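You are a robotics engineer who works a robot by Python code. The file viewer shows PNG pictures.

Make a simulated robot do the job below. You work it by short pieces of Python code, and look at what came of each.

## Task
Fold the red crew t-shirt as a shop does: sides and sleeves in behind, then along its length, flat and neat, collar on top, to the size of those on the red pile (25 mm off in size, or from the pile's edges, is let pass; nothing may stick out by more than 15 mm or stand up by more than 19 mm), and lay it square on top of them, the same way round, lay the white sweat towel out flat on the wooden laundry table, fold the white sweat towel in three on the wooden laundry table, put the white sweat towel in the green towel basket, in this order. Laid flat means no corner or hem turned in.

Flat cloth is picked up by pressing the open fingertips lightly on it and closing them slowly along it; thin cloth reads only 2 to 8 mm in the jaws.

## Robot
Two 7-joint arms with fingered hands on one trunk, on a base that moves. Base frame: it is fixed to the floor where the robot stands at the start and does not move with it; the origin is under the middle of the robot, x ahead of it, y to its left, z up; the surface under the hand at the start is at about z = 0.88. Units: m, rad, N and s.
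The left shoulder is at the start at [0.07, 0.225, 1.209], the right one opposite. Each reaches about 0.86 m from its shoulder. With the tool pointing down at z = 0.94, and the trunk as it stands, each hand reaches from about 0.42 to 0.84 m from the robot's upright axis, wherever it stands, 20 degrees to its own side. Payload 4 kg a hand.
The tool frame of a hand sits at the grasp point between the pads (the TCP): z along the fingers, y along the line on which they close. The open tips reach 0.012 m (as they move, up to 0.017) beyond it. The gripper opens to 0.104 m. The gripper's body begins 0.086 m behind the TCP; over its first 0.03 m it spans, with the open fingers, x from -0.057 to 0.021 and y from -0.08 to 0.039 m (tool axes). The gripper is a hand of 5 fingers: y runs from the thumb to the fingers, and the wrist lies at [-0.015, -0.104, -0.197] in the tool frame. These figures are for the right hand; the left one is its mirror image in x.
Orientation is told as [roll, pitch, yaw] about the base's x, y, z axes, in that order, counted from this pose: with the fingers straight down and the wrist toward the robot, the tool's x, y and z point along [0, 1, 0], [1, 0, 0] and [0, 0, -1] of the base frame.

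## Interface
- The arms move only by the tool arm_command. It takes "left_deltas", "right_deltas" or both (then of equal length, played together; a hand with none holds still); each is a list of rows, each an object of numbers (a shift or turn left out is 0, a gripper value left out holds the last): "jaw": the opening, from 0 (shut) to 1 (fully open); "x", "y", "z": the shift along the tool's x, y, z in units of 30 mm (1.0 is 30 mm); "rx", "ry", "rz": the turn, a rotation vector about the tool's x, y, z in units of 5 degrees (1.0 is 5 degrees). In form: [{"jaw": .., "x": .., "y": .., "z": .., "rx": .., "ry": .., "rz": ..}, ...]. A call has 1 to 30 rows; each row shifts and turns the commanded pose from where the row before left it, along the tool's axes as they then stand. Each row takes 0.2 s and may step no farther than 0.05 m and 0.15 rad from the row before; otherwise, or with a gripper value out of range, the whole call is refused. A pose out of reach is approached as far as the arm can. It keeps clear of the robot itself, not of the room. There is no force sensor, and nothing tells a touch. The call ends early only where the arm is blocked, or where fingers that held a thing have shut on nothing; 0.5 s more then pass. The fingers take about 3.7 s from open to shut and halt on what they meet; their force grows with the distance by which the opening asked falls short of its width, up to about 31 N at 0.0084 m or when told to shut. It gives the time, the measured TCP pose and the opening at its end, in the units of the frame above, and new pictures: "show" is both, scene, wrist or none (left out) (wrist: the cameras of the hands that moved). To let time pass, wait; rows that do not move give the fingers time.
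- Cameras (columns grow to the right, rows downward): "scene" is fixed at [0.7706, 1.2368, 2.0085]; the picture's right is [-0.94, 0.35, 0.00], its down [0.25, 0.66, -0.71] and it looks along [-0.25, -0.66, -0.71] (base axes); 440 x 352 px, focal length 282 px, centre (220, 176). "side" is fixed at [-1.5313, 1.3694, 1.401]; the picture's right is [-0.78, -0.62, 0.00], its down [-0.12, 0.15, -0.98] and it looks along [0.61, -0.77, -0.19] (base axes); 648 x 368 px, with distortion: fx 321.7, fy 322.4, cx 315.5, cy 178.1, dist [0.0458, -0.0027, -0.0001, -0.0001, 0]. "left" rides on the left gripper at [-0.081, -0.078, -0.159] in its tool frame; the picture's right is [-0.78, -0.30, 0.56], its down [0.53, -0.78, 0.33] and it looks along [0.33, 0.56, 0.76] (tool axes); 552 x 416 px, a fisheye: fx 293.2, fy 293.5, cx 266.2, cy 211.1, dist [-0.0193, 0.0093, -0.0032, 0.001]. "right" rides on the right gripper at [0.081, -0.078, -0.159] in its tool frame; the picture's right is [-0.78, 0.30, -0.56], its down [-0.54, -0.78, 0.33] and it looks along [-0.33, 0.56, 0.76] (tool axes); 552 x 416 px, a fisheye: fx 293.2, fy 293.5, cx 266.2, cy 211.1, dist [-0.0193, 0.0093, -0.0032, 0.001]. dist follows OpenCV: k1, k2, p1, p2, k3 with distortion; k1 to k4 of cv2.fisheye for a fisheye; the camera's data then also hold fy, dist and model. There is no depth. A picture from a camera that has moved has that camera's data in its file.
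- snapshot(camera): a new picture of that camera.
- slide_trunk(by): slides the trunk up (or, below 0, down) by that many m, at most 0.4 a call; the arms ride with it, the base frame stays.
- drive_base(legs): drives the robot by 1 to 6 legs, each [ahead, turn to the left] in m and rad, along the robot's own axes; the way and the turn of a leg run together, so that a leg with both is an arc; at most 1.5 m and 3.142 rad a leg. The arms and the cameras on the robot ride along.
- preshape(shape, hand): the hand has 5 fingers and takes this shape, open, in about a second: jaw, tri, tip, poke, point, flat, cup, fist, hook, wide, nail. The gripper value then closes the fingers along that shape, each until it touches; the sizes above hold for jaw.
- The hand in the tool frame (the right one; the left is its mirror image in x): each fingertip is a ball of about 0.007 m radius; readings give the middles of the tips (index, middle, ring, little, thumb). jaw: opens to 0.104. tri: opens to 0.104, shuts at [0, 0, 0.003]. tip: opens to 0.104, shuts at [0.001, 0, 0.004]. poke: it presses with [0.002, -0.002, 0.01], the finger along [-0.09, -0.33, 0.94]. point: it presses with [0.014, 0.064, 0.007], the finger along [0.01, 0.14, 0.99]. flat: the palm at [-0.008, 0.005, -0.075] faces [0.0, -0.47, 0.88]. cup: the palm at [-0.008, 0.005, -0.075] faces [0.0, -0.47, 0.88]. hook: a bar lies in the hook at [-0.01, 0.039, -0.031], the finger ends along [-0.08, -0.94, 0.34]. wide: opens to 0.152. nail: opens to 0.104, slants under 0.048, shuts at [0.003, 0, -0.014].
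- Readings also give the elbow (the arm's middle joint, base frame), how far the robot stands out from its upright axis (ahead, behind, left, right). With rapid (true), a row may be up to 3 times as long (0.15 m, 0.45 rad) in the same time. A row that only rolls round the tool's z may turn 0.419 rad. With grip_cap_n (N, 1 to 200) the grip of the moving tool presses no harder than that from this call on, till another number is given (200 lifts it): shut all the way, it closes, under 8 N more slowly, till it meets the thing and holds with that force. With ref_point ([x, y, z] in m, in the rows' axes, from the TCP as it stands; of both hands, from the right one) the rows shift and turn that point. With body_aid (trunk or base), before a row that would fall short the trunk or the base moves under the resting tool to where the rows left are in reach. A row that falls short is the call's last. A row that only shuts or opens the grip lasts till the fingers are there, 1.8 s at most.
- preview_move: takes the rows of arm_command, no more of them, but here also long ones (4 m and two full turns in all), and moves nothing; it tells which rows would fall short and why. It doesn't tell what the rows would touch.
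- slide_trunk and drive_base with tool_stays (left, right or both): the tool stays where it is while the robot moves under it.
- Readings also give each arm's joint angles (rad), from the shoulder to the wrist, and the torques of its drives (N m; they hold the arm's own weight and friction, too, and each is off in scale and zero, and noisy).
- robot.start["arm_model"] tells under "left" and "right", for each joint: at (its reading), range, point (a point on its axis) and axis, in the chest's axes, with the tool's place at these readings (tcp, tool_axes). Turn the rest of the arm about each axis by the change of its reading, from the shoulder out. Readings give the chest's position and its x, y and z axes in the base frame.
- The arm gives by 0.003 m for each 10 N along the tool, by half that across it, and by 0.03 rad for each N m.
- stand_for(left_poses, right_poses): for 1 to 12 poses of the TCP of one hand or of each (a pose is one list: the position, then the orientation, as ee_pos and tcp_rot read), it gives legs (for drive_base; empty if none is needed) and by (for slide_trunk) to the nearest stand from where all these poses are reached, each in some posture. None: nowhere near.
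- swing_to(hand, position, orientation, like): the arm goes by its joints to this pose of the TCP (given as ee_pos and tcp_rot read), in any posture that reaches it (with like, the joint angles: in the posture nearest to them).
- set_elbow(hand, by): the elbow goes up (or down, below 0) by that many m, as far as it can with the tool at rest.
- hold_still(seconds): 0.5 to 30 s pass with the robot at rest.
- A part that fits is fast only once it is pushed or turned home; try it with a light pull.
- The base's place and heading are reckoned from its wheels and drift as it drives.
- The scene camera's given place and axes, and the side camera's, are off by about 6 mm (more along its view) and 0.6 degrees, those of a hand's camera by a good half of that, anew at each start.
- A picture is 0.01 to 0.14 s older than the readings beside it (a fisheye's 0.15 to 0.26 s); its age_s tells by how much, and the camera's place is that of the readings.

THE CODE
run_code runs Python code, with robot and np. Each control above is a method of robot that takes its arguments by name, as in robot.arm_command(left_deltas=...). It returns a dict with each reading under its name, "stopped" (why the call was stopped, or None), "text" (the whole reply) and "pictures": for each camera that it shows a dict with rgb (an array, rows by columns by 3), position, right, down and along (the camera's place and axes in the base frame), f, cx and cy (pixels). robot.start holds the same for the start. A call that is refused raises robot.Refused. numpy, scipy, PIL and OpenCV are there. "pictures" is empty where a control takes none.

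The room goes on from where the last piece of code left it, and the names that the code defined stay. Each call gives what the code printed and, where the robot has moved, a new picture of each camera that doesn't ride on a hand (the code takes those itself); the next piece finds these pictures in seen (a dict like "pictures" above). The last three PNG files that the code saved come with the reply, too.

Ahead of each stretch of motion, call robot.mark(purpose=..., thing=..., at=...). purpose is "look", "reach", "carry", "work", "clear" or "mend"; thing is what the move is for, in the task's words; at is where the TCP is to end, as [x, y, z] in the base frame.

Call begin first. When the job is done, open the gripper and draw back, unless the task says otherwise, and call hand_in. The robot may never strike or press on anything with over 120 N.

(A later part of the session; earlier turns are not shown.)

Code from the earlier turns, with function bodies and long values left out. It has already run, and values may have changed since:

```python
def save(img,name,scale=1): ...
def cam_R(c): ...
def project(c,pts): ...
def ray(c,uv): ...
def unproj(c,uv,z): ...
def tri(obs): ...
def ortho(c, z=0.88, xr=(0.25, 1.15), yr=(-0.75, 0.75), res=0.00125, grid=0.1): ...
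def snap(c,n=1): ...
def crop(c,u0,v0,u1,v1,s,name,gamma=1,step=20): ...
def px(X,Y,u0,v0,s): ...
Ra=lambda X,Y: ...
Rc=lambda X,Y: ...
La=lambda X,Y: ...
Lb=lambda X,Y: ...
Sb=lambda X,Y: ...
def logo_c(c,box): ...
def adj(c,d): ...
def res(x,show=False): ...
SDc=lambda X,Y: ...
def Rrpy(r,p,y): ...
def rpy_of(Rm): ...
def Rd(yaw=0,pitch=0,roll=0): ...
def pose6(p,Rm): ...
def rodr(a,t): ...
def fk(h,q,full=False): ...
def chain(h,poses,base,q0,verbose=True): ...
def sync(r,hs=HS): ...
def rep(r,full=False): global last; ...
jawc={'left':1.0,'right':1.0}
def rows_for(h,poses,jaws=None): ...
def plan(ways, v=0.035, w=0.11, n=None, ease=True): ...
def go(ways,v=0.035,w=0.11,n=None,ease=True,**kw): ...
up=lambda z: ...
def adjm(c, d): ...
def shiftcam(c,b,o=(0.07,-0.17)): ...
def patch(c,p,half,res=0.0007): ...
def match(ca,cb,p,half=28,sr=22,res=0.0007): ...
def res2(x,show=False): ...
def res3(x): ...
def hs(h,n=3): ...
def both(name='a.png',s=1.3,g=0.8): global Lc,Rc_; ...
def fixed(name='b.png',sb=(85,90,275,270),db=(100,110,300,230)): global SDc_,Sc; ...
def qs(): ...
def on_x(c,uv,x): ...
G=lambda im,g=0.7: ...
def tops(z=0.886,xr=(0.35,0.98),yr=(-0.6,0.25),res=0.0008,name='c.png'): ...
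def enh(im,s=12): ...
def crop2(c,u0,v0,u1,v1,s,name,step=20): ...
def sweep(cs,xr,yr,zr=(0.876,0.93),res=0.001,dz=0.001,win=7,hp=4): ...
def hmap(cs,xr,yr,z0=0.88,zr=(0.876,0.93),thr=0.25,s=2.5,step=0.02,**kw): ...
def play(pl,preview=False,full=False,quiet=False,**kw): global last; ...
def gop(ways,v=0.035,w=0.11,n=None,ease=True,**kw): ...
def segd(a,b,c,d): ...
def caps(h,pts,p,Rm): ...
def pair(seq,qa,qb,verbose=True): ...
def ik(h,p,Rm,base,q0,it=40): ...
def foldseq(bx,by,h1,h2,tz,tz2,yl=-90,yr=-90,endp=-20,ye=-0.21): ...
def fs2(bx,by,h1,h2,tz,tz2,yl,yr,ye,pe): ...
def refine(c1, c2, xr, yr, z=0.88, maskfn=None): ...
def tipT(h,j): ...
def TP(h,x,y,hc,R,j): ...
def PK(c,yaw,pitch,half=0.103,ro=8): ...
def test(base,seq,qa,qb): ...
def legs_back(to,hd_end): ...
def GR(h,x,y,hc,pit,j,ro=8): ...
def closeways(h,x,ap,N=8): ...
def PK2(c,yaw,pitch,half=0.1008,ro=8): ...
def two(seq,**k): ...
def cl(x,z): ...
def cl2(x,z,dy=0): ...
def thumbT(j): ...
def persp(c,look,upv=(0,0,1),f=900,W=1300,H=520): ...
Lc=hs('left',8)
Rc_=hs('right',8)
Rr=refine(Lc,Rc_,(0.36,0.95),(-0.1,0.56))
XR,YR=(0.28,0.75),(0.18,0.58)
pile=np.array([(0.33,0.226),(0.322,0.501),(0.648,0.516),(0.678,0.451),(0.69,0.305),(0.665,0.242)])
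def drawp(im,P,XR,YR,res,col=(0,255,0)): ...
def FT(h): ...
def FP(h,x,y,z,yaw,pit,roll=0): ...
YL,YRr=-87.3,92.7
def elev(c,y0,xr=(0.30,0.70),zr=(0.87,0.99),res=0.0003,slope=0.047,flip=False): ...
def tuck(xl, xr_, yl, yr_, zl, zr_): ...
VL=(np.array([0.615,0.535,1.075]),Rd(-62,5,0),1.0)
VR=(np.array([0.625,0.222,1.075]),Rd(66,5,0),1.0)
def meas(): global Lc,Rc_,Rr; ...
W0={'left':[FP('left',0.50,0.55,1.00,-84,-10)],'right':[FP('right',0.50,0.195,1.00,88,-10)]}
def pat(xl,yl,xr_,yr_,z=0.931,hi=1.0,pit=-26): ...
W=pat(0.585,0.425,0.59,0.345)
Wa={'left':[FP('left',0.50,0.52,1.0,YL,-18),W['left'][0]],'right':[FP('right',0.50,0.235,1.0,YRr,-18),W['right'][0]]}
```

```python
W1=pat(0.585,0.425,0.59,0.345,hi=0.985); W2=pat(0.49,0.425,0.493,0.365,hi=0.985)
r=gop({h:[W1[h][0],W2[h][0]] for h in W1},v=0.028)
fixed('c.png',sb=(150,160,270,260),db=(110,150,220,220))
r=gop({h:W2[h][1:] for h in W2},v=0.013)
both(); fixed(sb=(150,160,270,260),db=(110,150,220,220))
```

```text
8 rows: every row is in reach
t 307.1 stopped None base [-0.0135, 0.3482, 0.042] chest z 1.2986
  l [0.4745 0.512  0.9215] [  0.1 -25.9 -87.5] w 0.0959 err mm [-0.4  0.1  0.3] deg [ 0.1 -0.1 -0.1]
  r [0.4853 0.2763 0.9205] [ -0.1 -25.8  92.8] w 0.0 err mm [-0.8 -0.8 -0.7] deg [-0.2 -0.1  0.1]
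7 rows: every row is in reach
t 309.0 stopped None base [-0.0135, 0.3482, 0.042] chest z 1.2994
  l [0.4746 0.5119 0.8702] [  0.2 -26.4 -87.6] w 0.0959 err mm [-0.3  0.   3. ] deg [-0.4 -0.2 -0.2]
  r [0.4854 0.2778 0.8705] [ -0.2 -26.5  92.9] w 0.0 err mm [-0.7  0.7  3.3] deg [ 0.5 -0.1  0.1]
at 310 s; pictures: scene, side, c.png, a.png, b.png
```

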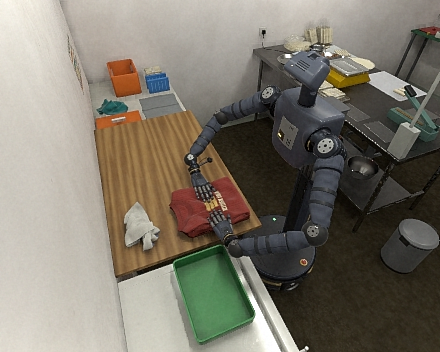

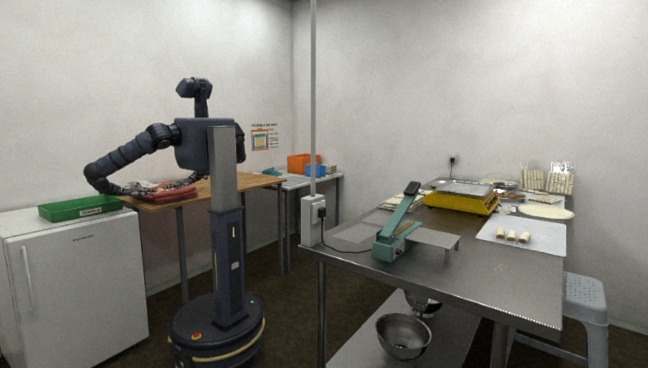

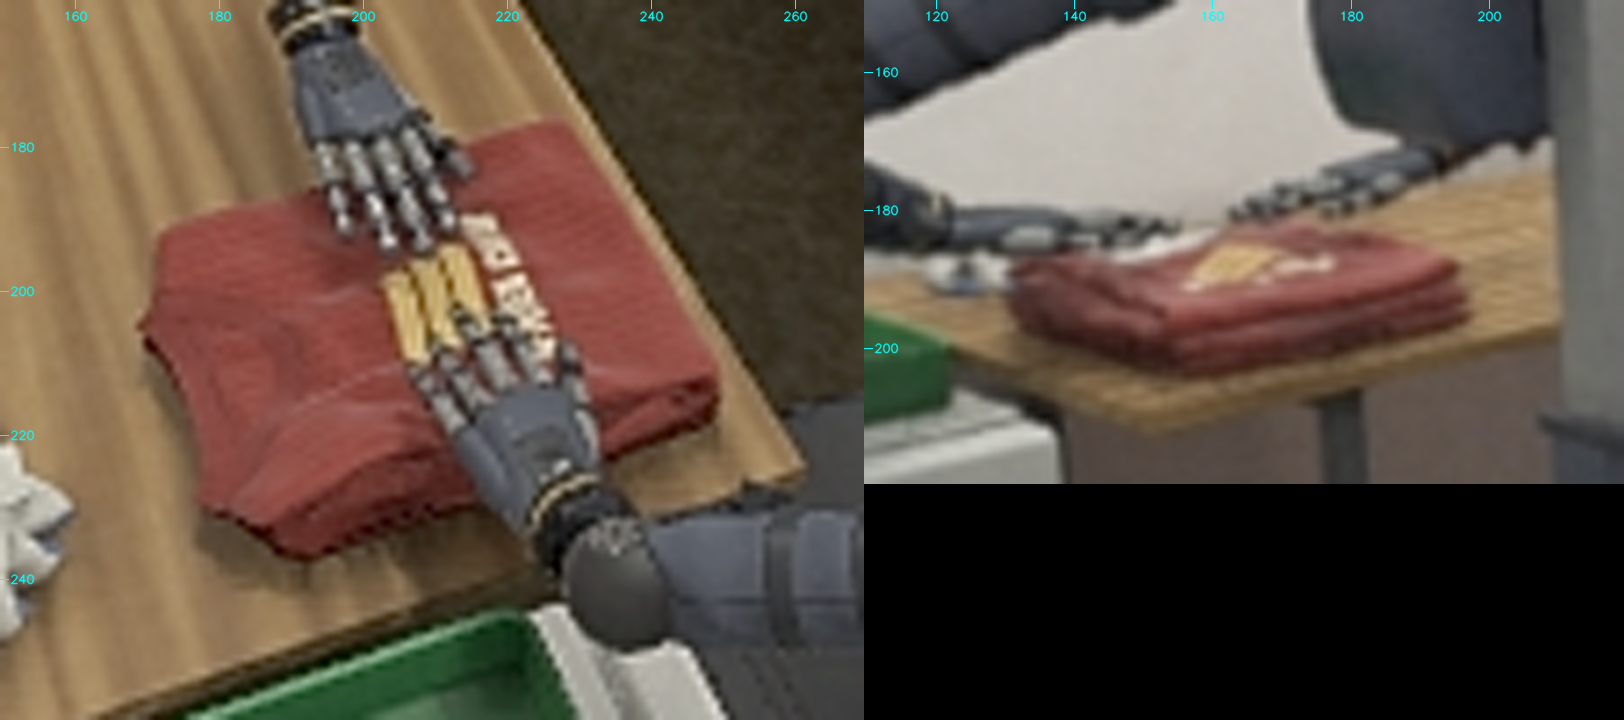

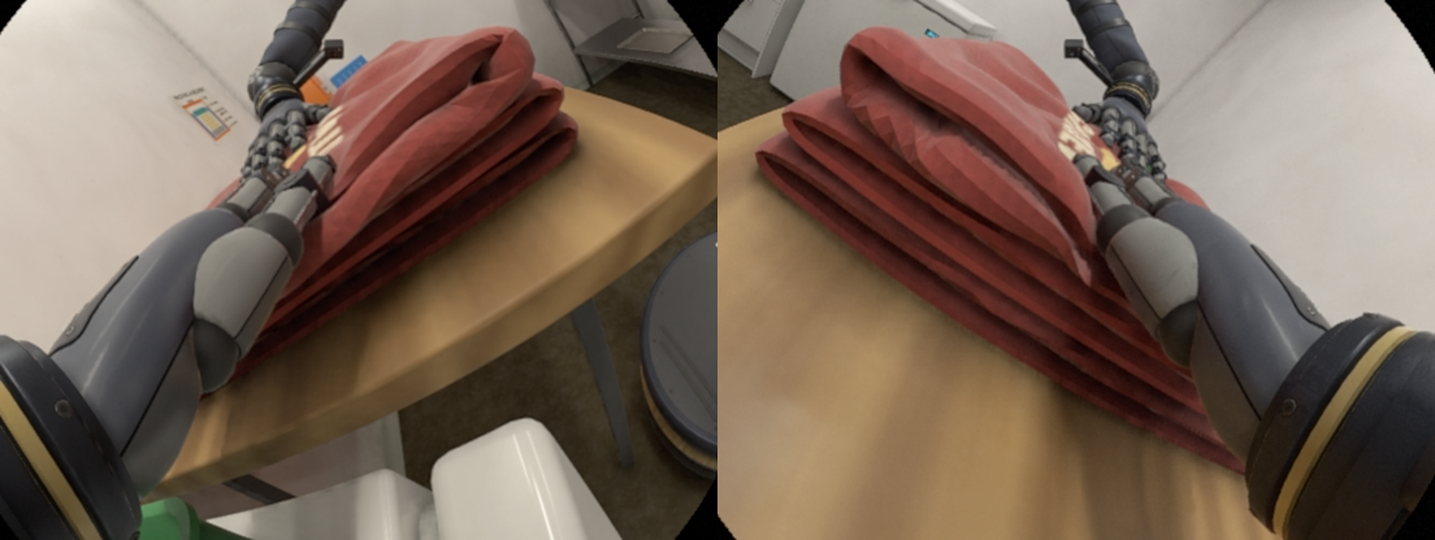

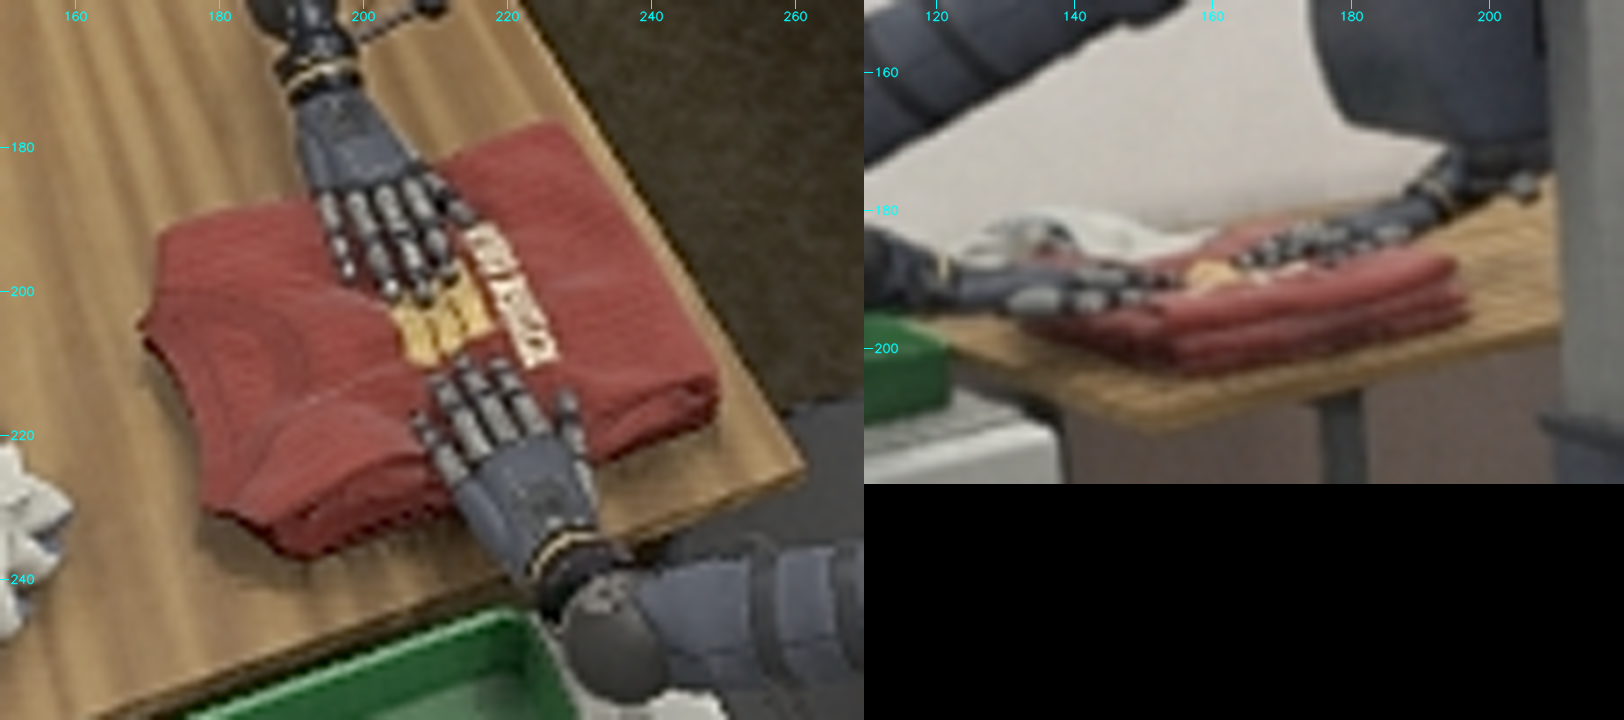

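```python
W1=pat(0.49,0.425,0.493,0.365,hi=0.98); W2=pat(0.372,0.41,0.378,0.325,hi=0.98)
r=gop({h:[W1[h][0],W2[h][0]] for h in W1},v=0.028)
r=gop({h:W2[h][1:] for h in W2},v=0.013)
both('c.png')
VL2=(np.array([0.57,0.50,1.06]),Rd(-48,5,0),1.0); VR2=(np.array([0.58,0.255,1.06]),Rd(52,5,0),1.0)
robot.mark(purpose='clear',thing='red crew t-shirt',at=[0.57,0.50,1.06])
W={'left':[W2['left'][0],FP('left',0.45,0.44,1.04,-76,-14),VL],'right':[W2['right'][0],FP('right',0.455,0.31,1.04,80,-14),VR]}
r=gop(W)
meas()
```

```text
9 rows: every row is in reach
t 314.9 stopped None base [-0.0135, 0.3482, 0.042] chest z 1.299
  l [0.356  0.497  0.9165] [  0.  -25.8 -87.5] w 0.0959 err mm [-0.9  0.1  0.3] deg [ 0.2  0.  -0.2]
  r [0.371  0.237  0.9163] [ -0.2 -25.9  92.9] w 0.0 err mm [-0.1 -0.1  0.1] deg [-0.1 -0.2  0.1]
6 rows: every row is in reach
t 316.6 stopped None base [-0.0135, 0.3482, 0.042] chest z 1.2996
  l [0.3568 0.4964 0.8689] [  0.1 -26.2 -87.6] w 0.0 err mm [-0.1 -0.5  1.7] deg [-0.2 -0.1 -0.3]
  r [0.3704 0.2371 0.8687] [ -0.3 -26.2  93. ] w 0.0 err mm [-0.7  0.   1.5] deg [ 0.2 -0.2  0.2]
13 rows: every row is in reach
t 320.8 stopped None base [-0.0135, 0.3482, 0.042] chest z 1.2936
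  l [0.6142 0.5345 1.0747] [ -0.2   5.1 -62.1] w 0.0 err mm [-0.8 -0.5 -0.3] deg [ 0.   0.2 -0.1]
  r [0.625  0.2221 1.0745] [-0.2  5.  66.2] w 0.0 err mm [-0.   0.1 -0.5] deg [-0.1 -0.2  0.2]
refine 26734 [-1.7 -5.5  3.3  3.2  2.9  4.2]
[0.51172479 0.55154025 1.23450334] [0.52335092 0.19098488 1.24112989]
at 321 s; pictures: scene, side, c.png, b.png, a.png
```

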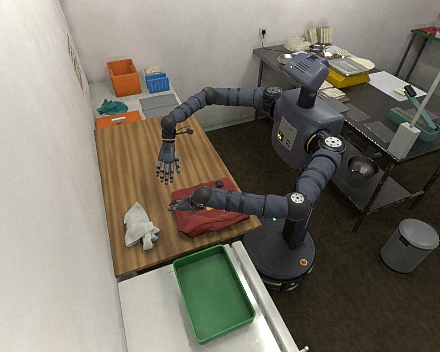

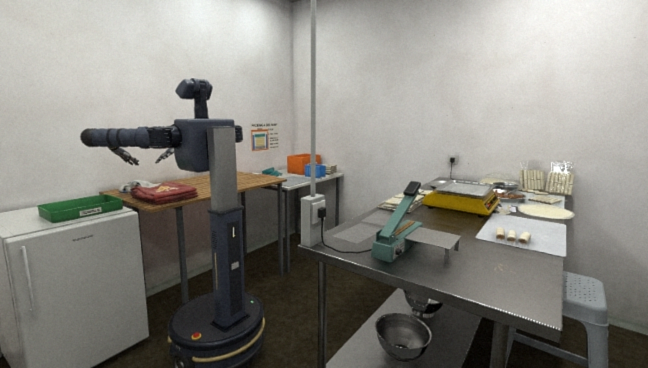

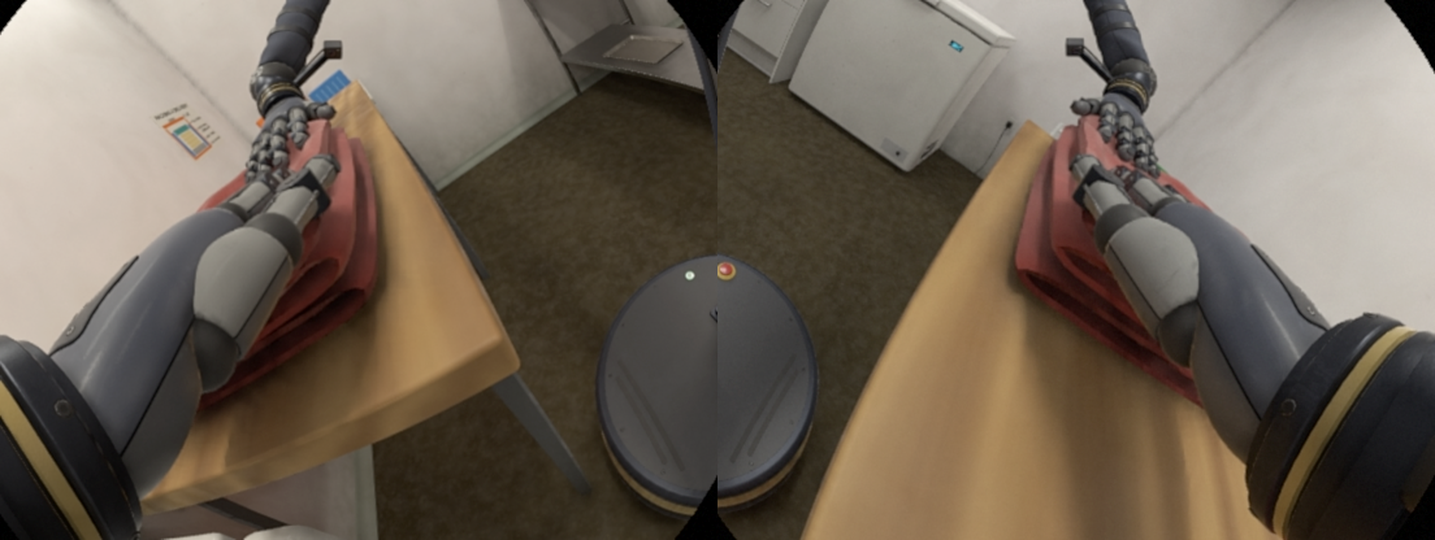

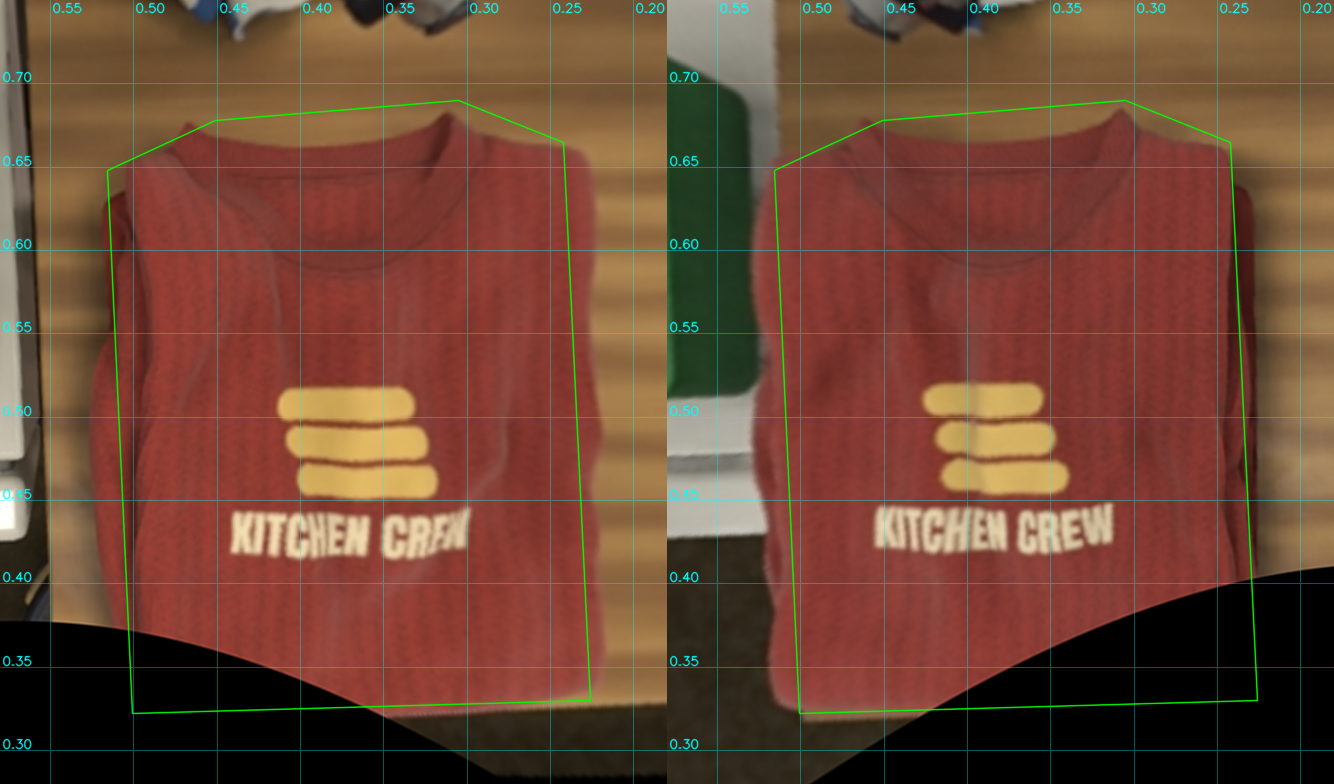

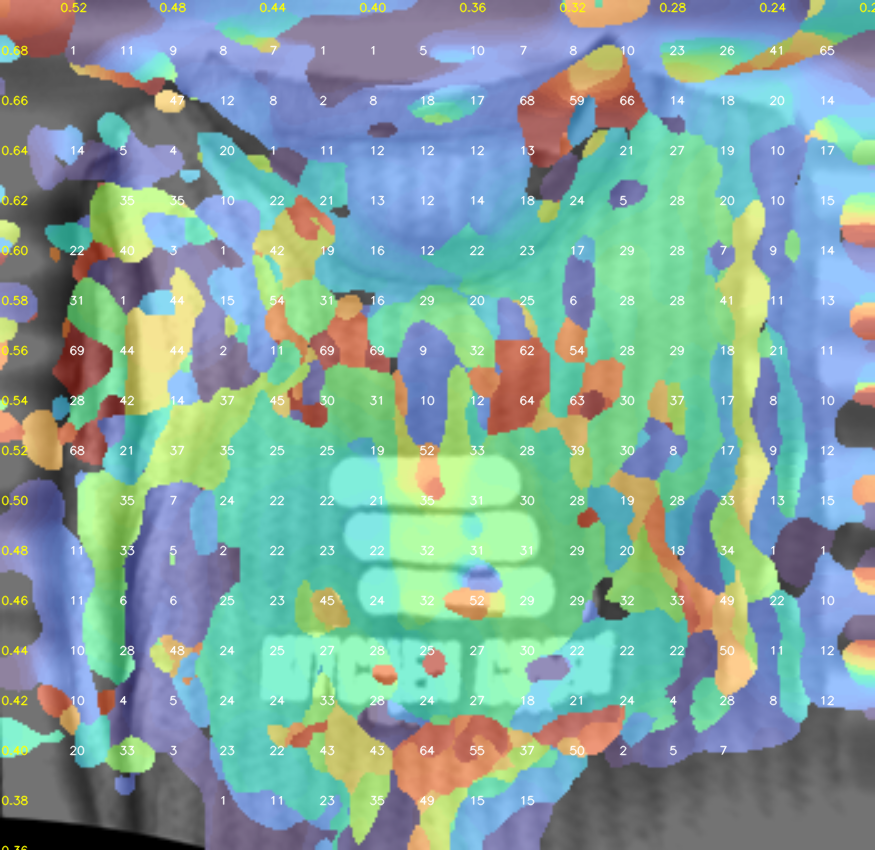

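```python
La_,Ra_=Lc,Rc_
robot.mark(purpose='reach',thing='red crew t-shirt',at=[0.605,0.595,1.065])
r=gop({'left':[(np.array([0.605,0.595,1.065]),Rd(-64,5,0),1.0)],'right':[(np.array([0.62,0.28,1.072]),Rd(66,5,0),1.0)]})
Lb_=hs('left',8); Rb_=hs('right',8)
Lb2=refine(La_,Lb_,(0.36,0.95),(0.0,0.56)); Rb2=refine(Ra_,Rb_,(0.36,0.95),(-0.1,0.56))
save(hmap([La_,Lb2],(0.34,0.70),(0.20,0.55),z0=0.914,zr=(0.915,0.975)),'a.png')
save(hmap([Ra_,Rb2],(0.34,0.70),(0.20,0.55),z0=0.914,zr=(0.915,0.975)),'b.png')
```

```text
4 rows: every row is in reach
t 322.6 stopped None base [-0.0135, 0.3482, 0.042] chest z 1.2936
  l [0.6045 0.5948 1.0654] [  0.    5.1 -63.9] w 0.0 err mm [-0.5 -0.2  0.4] deg [0.1 0.  0.1]
  r [0.6194 0.2797 1.0713] [-0.2  5.  66.2] w 0.0 err mm [-0.6 -0.3 -0.7] deg [-0.1 -0.2  0.2]
refine 25054 [-0.6  0.7 -1.1 -4.3  1.3 -2.5]
refine 24967 [-0.2 -5.   1.5  3.5  1.4  0.3]
at 323 s; pictures: scene, side, a.png, b.png
```

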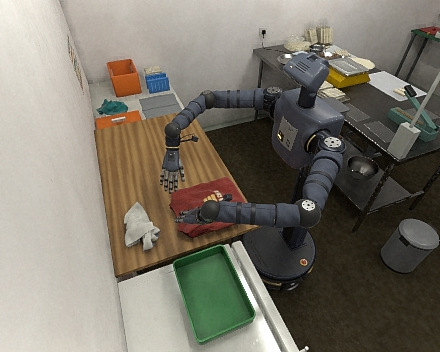

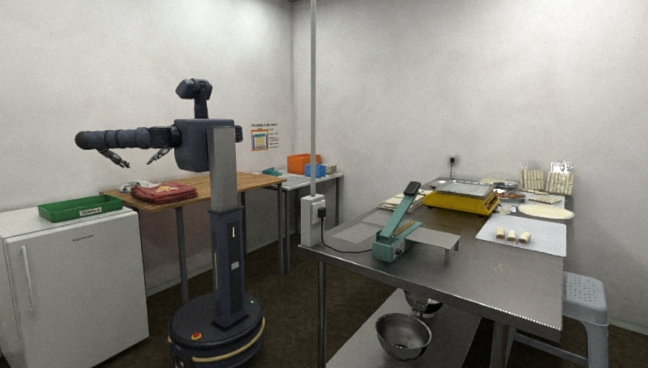

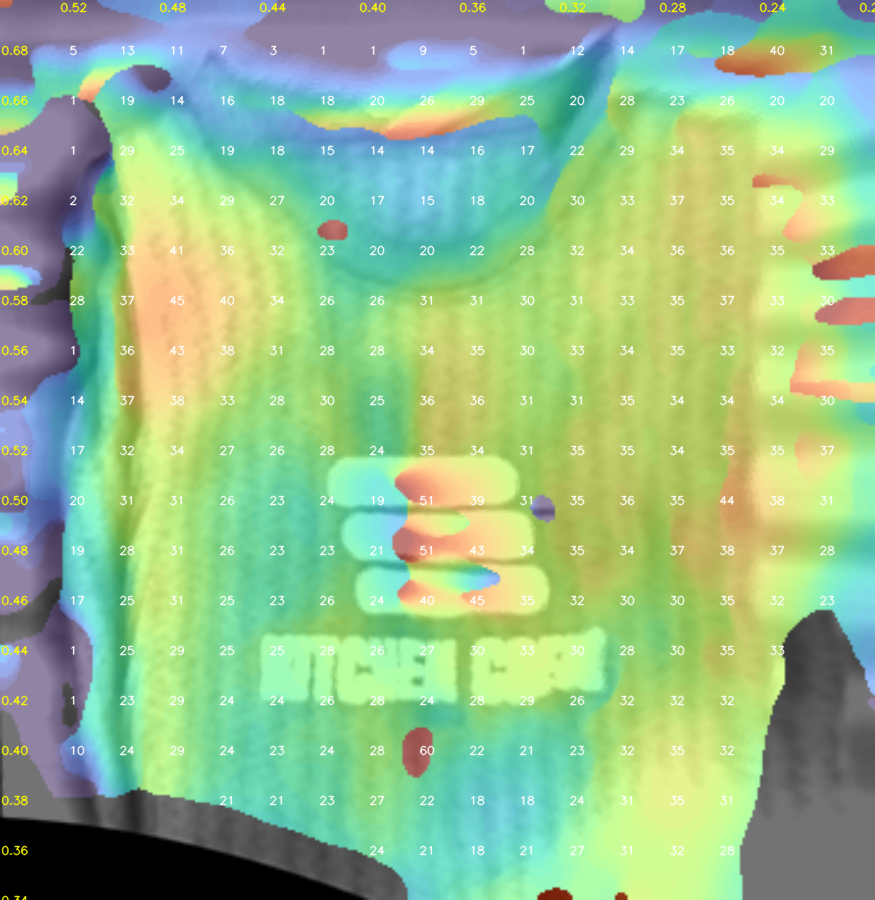

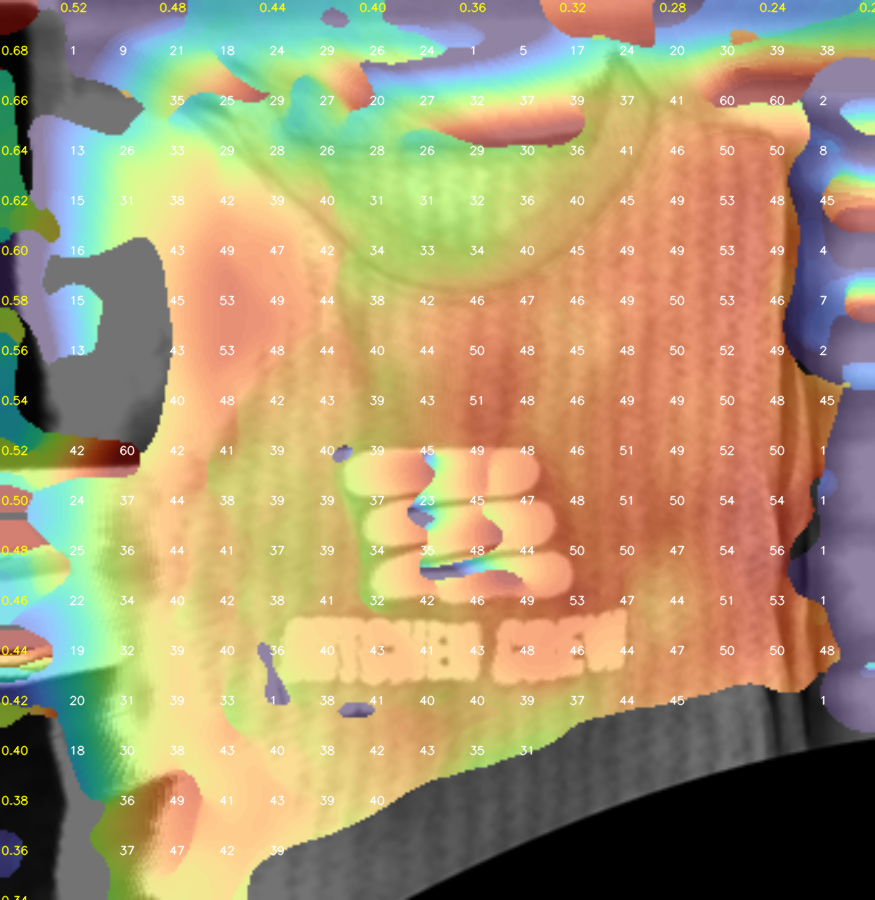

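```python
r=robot.preshape(shape='jaw',hand='right'); sync(r); jawc['right']=1.0; jawc['left']=1.0
Rp=Rd(84,-3,0)
wr=[TP('right',0.585,0.486,0.13,Rp,0.32)]
wl=[FP('left',0.53,0.575,1.0,YL,-10)]
robot.mark(purpose='mend',thing='red crew t-shirt',at=[float(v) for v in wr[0][0]])
r=gop({'left':wl,'right':wr},v=0.025,full=True)
both()
```

```text
15 rows: every row is in reach
t 327.1 stopped None base [-0.0135, 0.3482, 0.042] chest z 1.2933
  l [0.5148 0.6761 0.9627] [  0.1 -10.3 -87.4] w 0.0 err mm [ 0.6  0.  -0.1] deg [-0.3 -0.1 -0.1]
     q [1.138, 0.97, -1.363, 1.194, 2.255, -1.253, -1.597] tq [12.95, 5.0, 7.19, 1.12, 1.04, -0.07, 0.0]
     tips [[-0.011, 0.0953, -0.0215], [0.0111, 0.1061, -0.0195], [0.0323, 0.096, -0.0208], [0.0563, 0.0774, -0.0379], [-0.0405, 0.0557, -0.0463]]
  r [0.5717 0.4646 1.0212] [-0.1 -3.1 83.8] w 0.0335 err mm [0.4 1.1 0.9] deg [ 0.1 -0.1 -0.2]
     q [1.368, 0.194, -1.487, 1.159, 1.737, -0.918, -0.592] tq [19.98, -1.54, 7.63, 1.46, 0.21, 0.73, 0.05]
     tips [[0.0054, 0.0233, 0.0038], [-0.0111, 0.0235, 0.0038], [-0.0272, 0.0238, 0.0005], [-0.0427, 0.0272, -0.0118], [0.0001, -0.0246, 0.0024]]
at 327 s; pictures: scene, side, a.png
```

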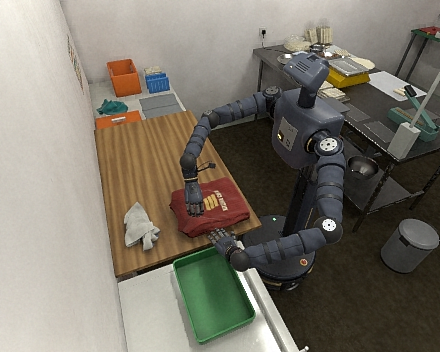

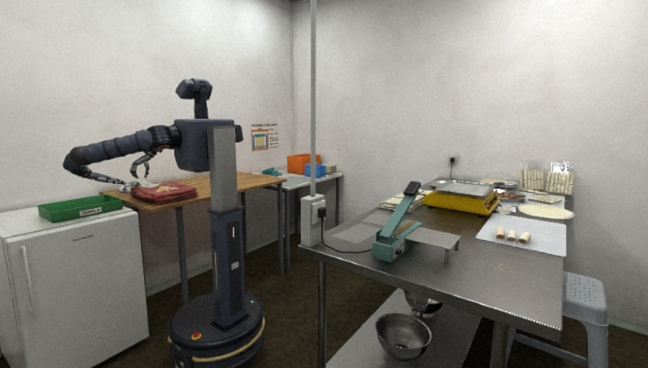

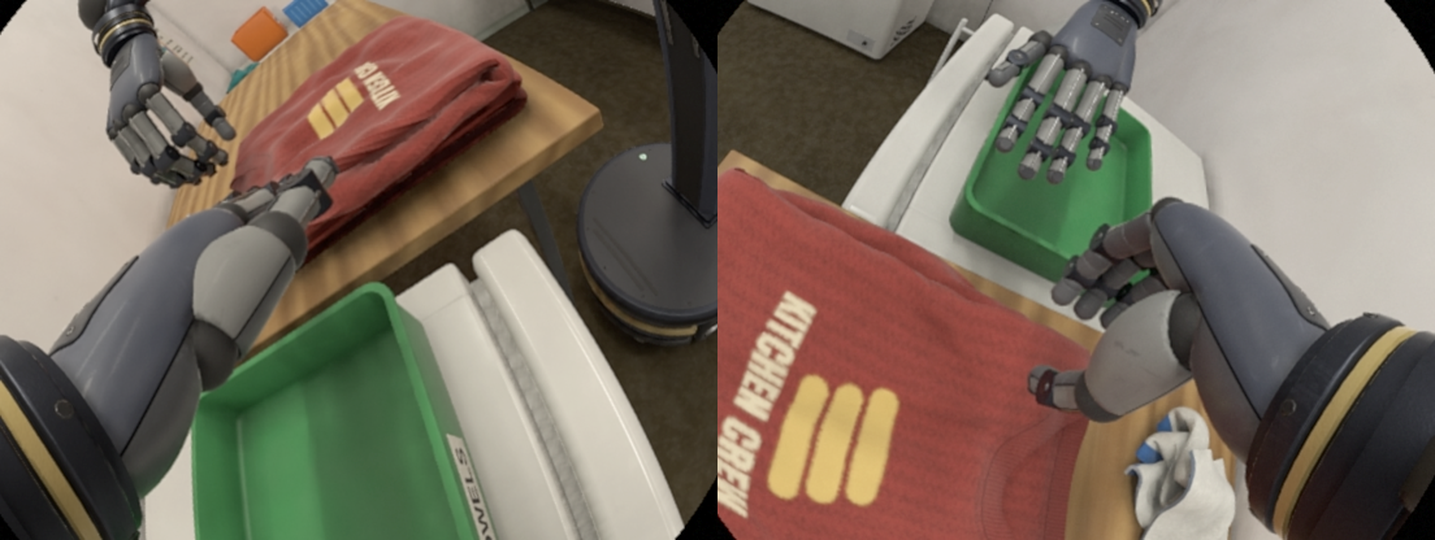

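```python
Rp=Rd(84,-5,0)
p0,_,_=TP('right',0.583,0.489,0.059,Rp,0.32)
r=gop({'right':[(p0+up(0.03),Rp,0.32),(p0,Rp,0.32)],'left':[FP('left',0.60,0.585,0.99,YL,-10),FP('left',0.63,0.59,0.985,YL,-10)]},v=0.02)
both('b.png')
r=go({'right':[(p0,Rp,0.0)]},n=7,ease=False,grip_cap_n=10,full=True)
both()
```

```text
8 rows: left hand would fall short: row 8 (row 8: the arm is stretched; short by 0.006 m and 0.0 rad; the last pose is in reach with the trunk moved by -0.05 m; with body_aid the robot looks for a place from which the rows are in reach)
Traceback (most recent call last):
  File "code116", line 4, in <module>
    r=gop({'right':[(p0+up(0.03),Rp,0.32),(p0,Rp,0.32)],'left':[FP('left',0.60,0.585,0.99,YL,-10),FP('left',0.63,0.59,0.985,YL,-10)]},v=0.02)
  File "code49", line 21, in gop
    if 'every row is in reach' not in pr['text']: raise RuntimeError('preview failed')
                                                  ^^^^^^^^^^^^^^^^^^^^^^^^^^^^^^^^^^^^
RuntimeError: preview failed
at 327 s; pictures: scene, side
```

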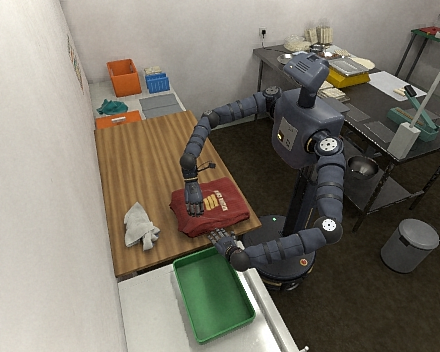

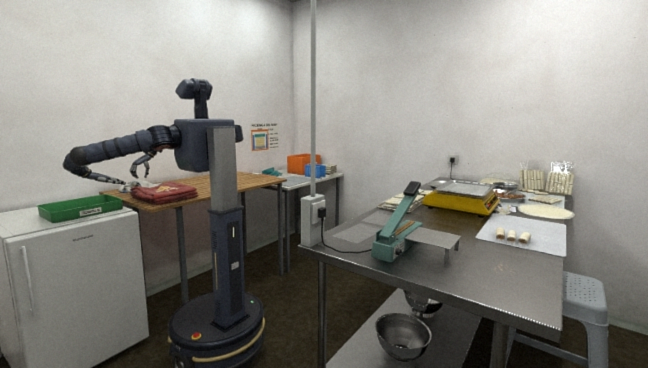

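```python
r=gop({'right':[(p0+up(0.03),Rp,0.32),(p0,Rp,0.32)],'left':[FP('left',0.62,0.575,1.0,-78,-4),FP('left',0.665,0.57,1.0,-72,0)]},v=0.025)
both('b.png')
r=go({'right':[(p0,Rp,0.0)]},n=7,ease=False,grip_cap_n=10,full=True)
both()
```

```text
7 rows: every row is in reach
t 329.0 stopped None base [-0.0135, 0.3482, 0.042] chest z 1.2943
  l [0.6216 0.6683 0.9816] [ -0.2  -0.3 -72.2] w 0.0 err mm [0.  0.3 0.6] deg [-0.3  0.1 -0.2]
  r [0.5697 0.467  0.9494] [ 0.3 -5.  83.7] w 0.0335 err mm [0.4 0.6 1. ] deg [ 0.   0.3 -0.3]
t 331.6 stopped None base [-0.0135, 0.3482, 0.042] chest z 1.2942
  l [0.6216 0.6682 0.9815] [ -0.1  -0.3 -72.2] w 0.0 err mm [0.  0.2 0.5] deg [-0.3  0.  -0.2]
     q [1.314, 0.696, -1.443, 0.846, 2.087, -1.197, -1.33] tq [15.71, 2.84, 6.65, 0.72, 0.95, 0.09, -0.04]
     tips [[-0.012, 0.0938, -0.0203], [0.0111, 0.1061, -0.0195], [0.0324, 0.0954, -0.0199], [0.0563, 0.0774, -0.0379], [-0.0405, 0.0557, -0.0463]]
  r [0.5696 0.4671 0.9494] [ 0.3 -4.9 83.8] w 0.0172 err mm [0.3 0.7 1. ] deg [-0.1  0.3 -0.2]
     q [1.234, 0.169, -1.496, 1.07, 1.738, -0.82, -0.723] tq [18.72, -2.1, 7.0, 1.62, 0.22, 0.49, 0.0]
     tips [[0.005, 0.0137, 0.003], [-0.0111, 0.0128, 0.0027], [-0.0269, 0.0112, 0.0005], [-0.0426, 0.0128, -0.0119], [0.0007, -0.0081, -0.0001]]
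at 332 s; pictures: scene, side, b.png, a.png
```

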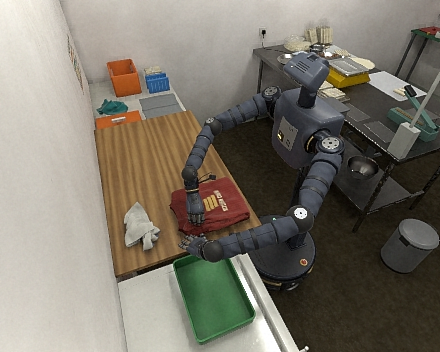

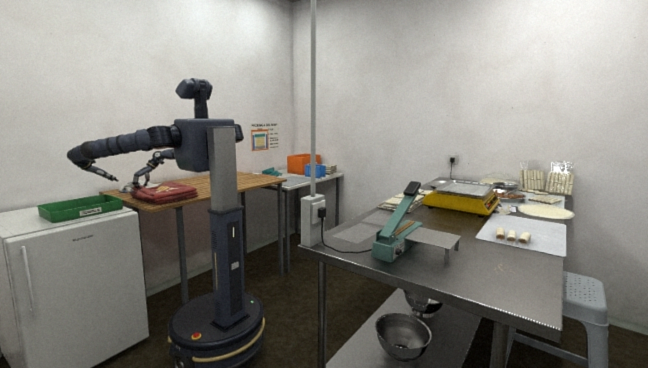

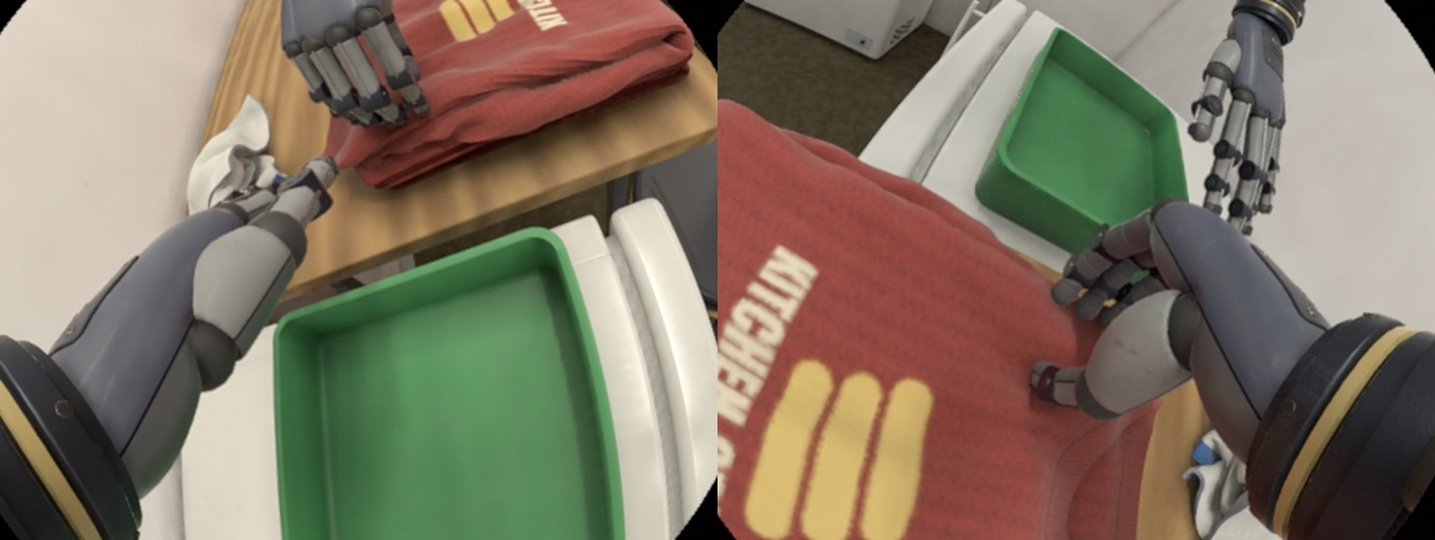

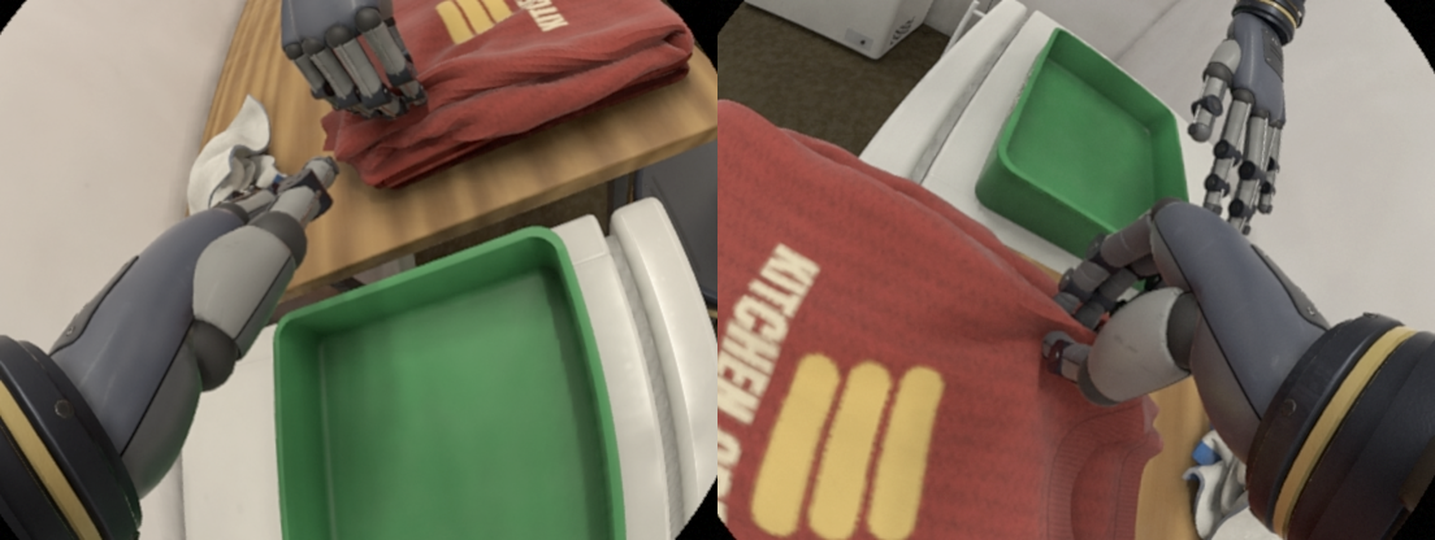

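```python
robot.mark(purpose='mend',thing='red crew t-shirt',at=[0.565,0.45,0.98])
r=gop({'right':[(p0+np.array([-0.005,-0.015,0.032]),Rp,0.0)]},v=0.012,full=True)
both(); crop2(Lc,230,0,470,160,5,'b.png')
```

```text
5 rows: every row is in reach
t 333.0 stopped None base [-0.0135, 0.3482, 0.042] chest z 1.2942
  l [0.6216 0.6681 0.9815] [ -0.1  -0.3 -72.2] w 0.0 err mm [0.  0.1 0.5] deg [-0.3  0.  -0.2]
     q [1.314, 0.696, -1.443, 0.846, 2.087, -1.197, -1.33] tq [15.47, 3.03, 6.54, 0.85, 0.95, 0.18, -0.01]
     tips [[-0.012, 0.0938, -0.0203], [0.0111, 0.1061, -0.0195], [0.0324, 0.0954, -0.0199], [0.0563, 0.0774, -0.0379], [-0.0405, 0.0557, -0.0463]]
  r [0.5642 0.4517 0.9815] [ 0.3 -4.9 83.7] w 0.0109 err mm [-0.1  0.3  1.1] deg [-0.1  0.3 -0.3]
     q [1.279, 0.243, -1.485, 1.192, 1.721, -0.852, -0.644] tq [18.95, -2.47, 8.23, 1.55, 0.36, 0.6, -0.02]
     tips [[0.006, 0.0115, 0.0044], [-0.0108, 0.0114, 0.0025], [-0.0271, 0.0084, -0.0007], [-0.0439, 0.0104, -0.0118], [0.001, -0.0075, 0.0013]]
at 333 s; pictures: scene, side, a.png, b.png
```

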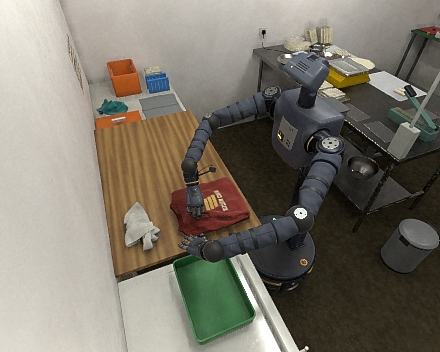

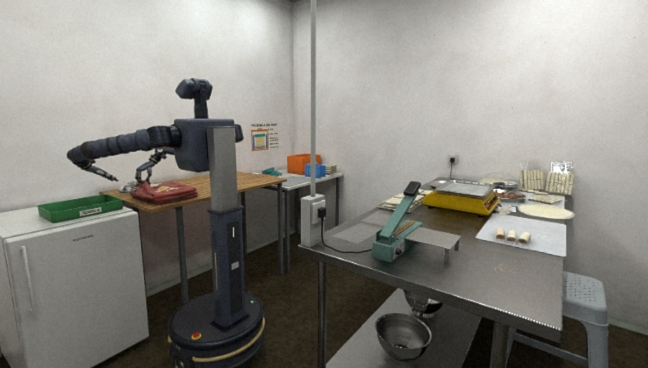

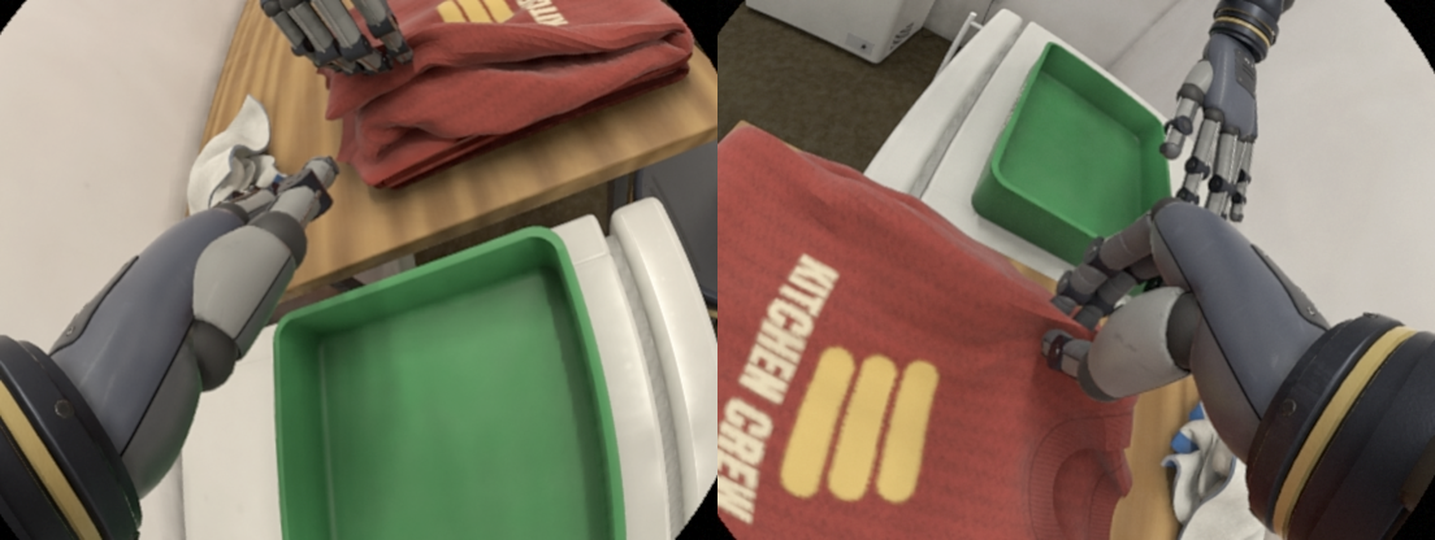

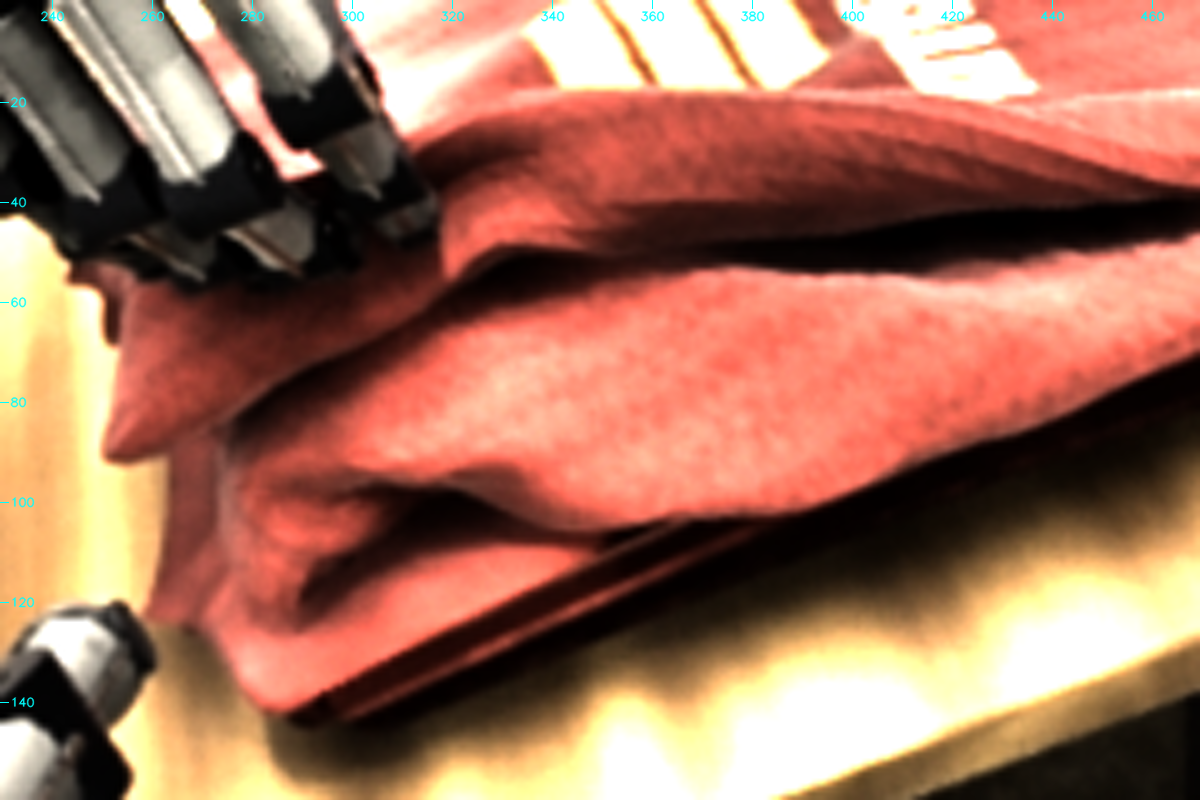

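```python
r=gop({'right':[(p0+np.array([-0.014,-0.04,0.06]),Rp,0.0),(p0+np.array([-0.026,-0.068,0.08]),Rd(84,-12,0),0.0)]},v=0.014,full=True)
both(); crop2(Lc,230,0,490,160,5,'b.png'); fixed('c.png',sb=(150,160,270,260),db=(110,150,220,220))
```

```text
8 rows: every row is in reach
t 335.5 stopped None base [-0.0135, 0.3482, 0.042] chest z 1.2934
  l [0.6218 0.6681 0.9812] [ -0.1  -0.3 -72.2] w 0.0 err mm [0.2 0.1 0.2] deg [-0.3  0.  -0.2]
     q [1.316, 0.696, -1.443, 0.846, 2.087, -1.197, -1.328] tq [15.72, 2.89, 6.56, 0.71, 0.91, 0.17, 0.03]
     tips [[-0.012, 0.094, -0.0226], [0.0111, 0.1061, -0.0195], [0.0324, 0.0954, -0.0199], [0.0563, 0.0774, -0.0379], [-0.0405, 0.0557, -0.0463]]
  r [0.5436 0.3989 1.0297] [  0.2 -12.   84.1] w 0.0109 err mm [0.3 0.5 1.3] deg [-0.   0.2  0.1]
     q [1.281, 0.49, -1.419, 1.471, 1.798, -0.819, -0.658] tq [17.75, -0.51, 8.77, 1.47, 0.4, 0.64, 0.0]
     tips [[0.006, 0.0115, 0.0044], [-0.0106, 0.011, 0.0027], [-0.0271, 0.0084, -0.0007], [-0.0422, 0.0094, -0.0116], [0.001, -0.0075, 0.0013]]
at 337 s; pictures: scene, side, a.png, b.png, c.png
```

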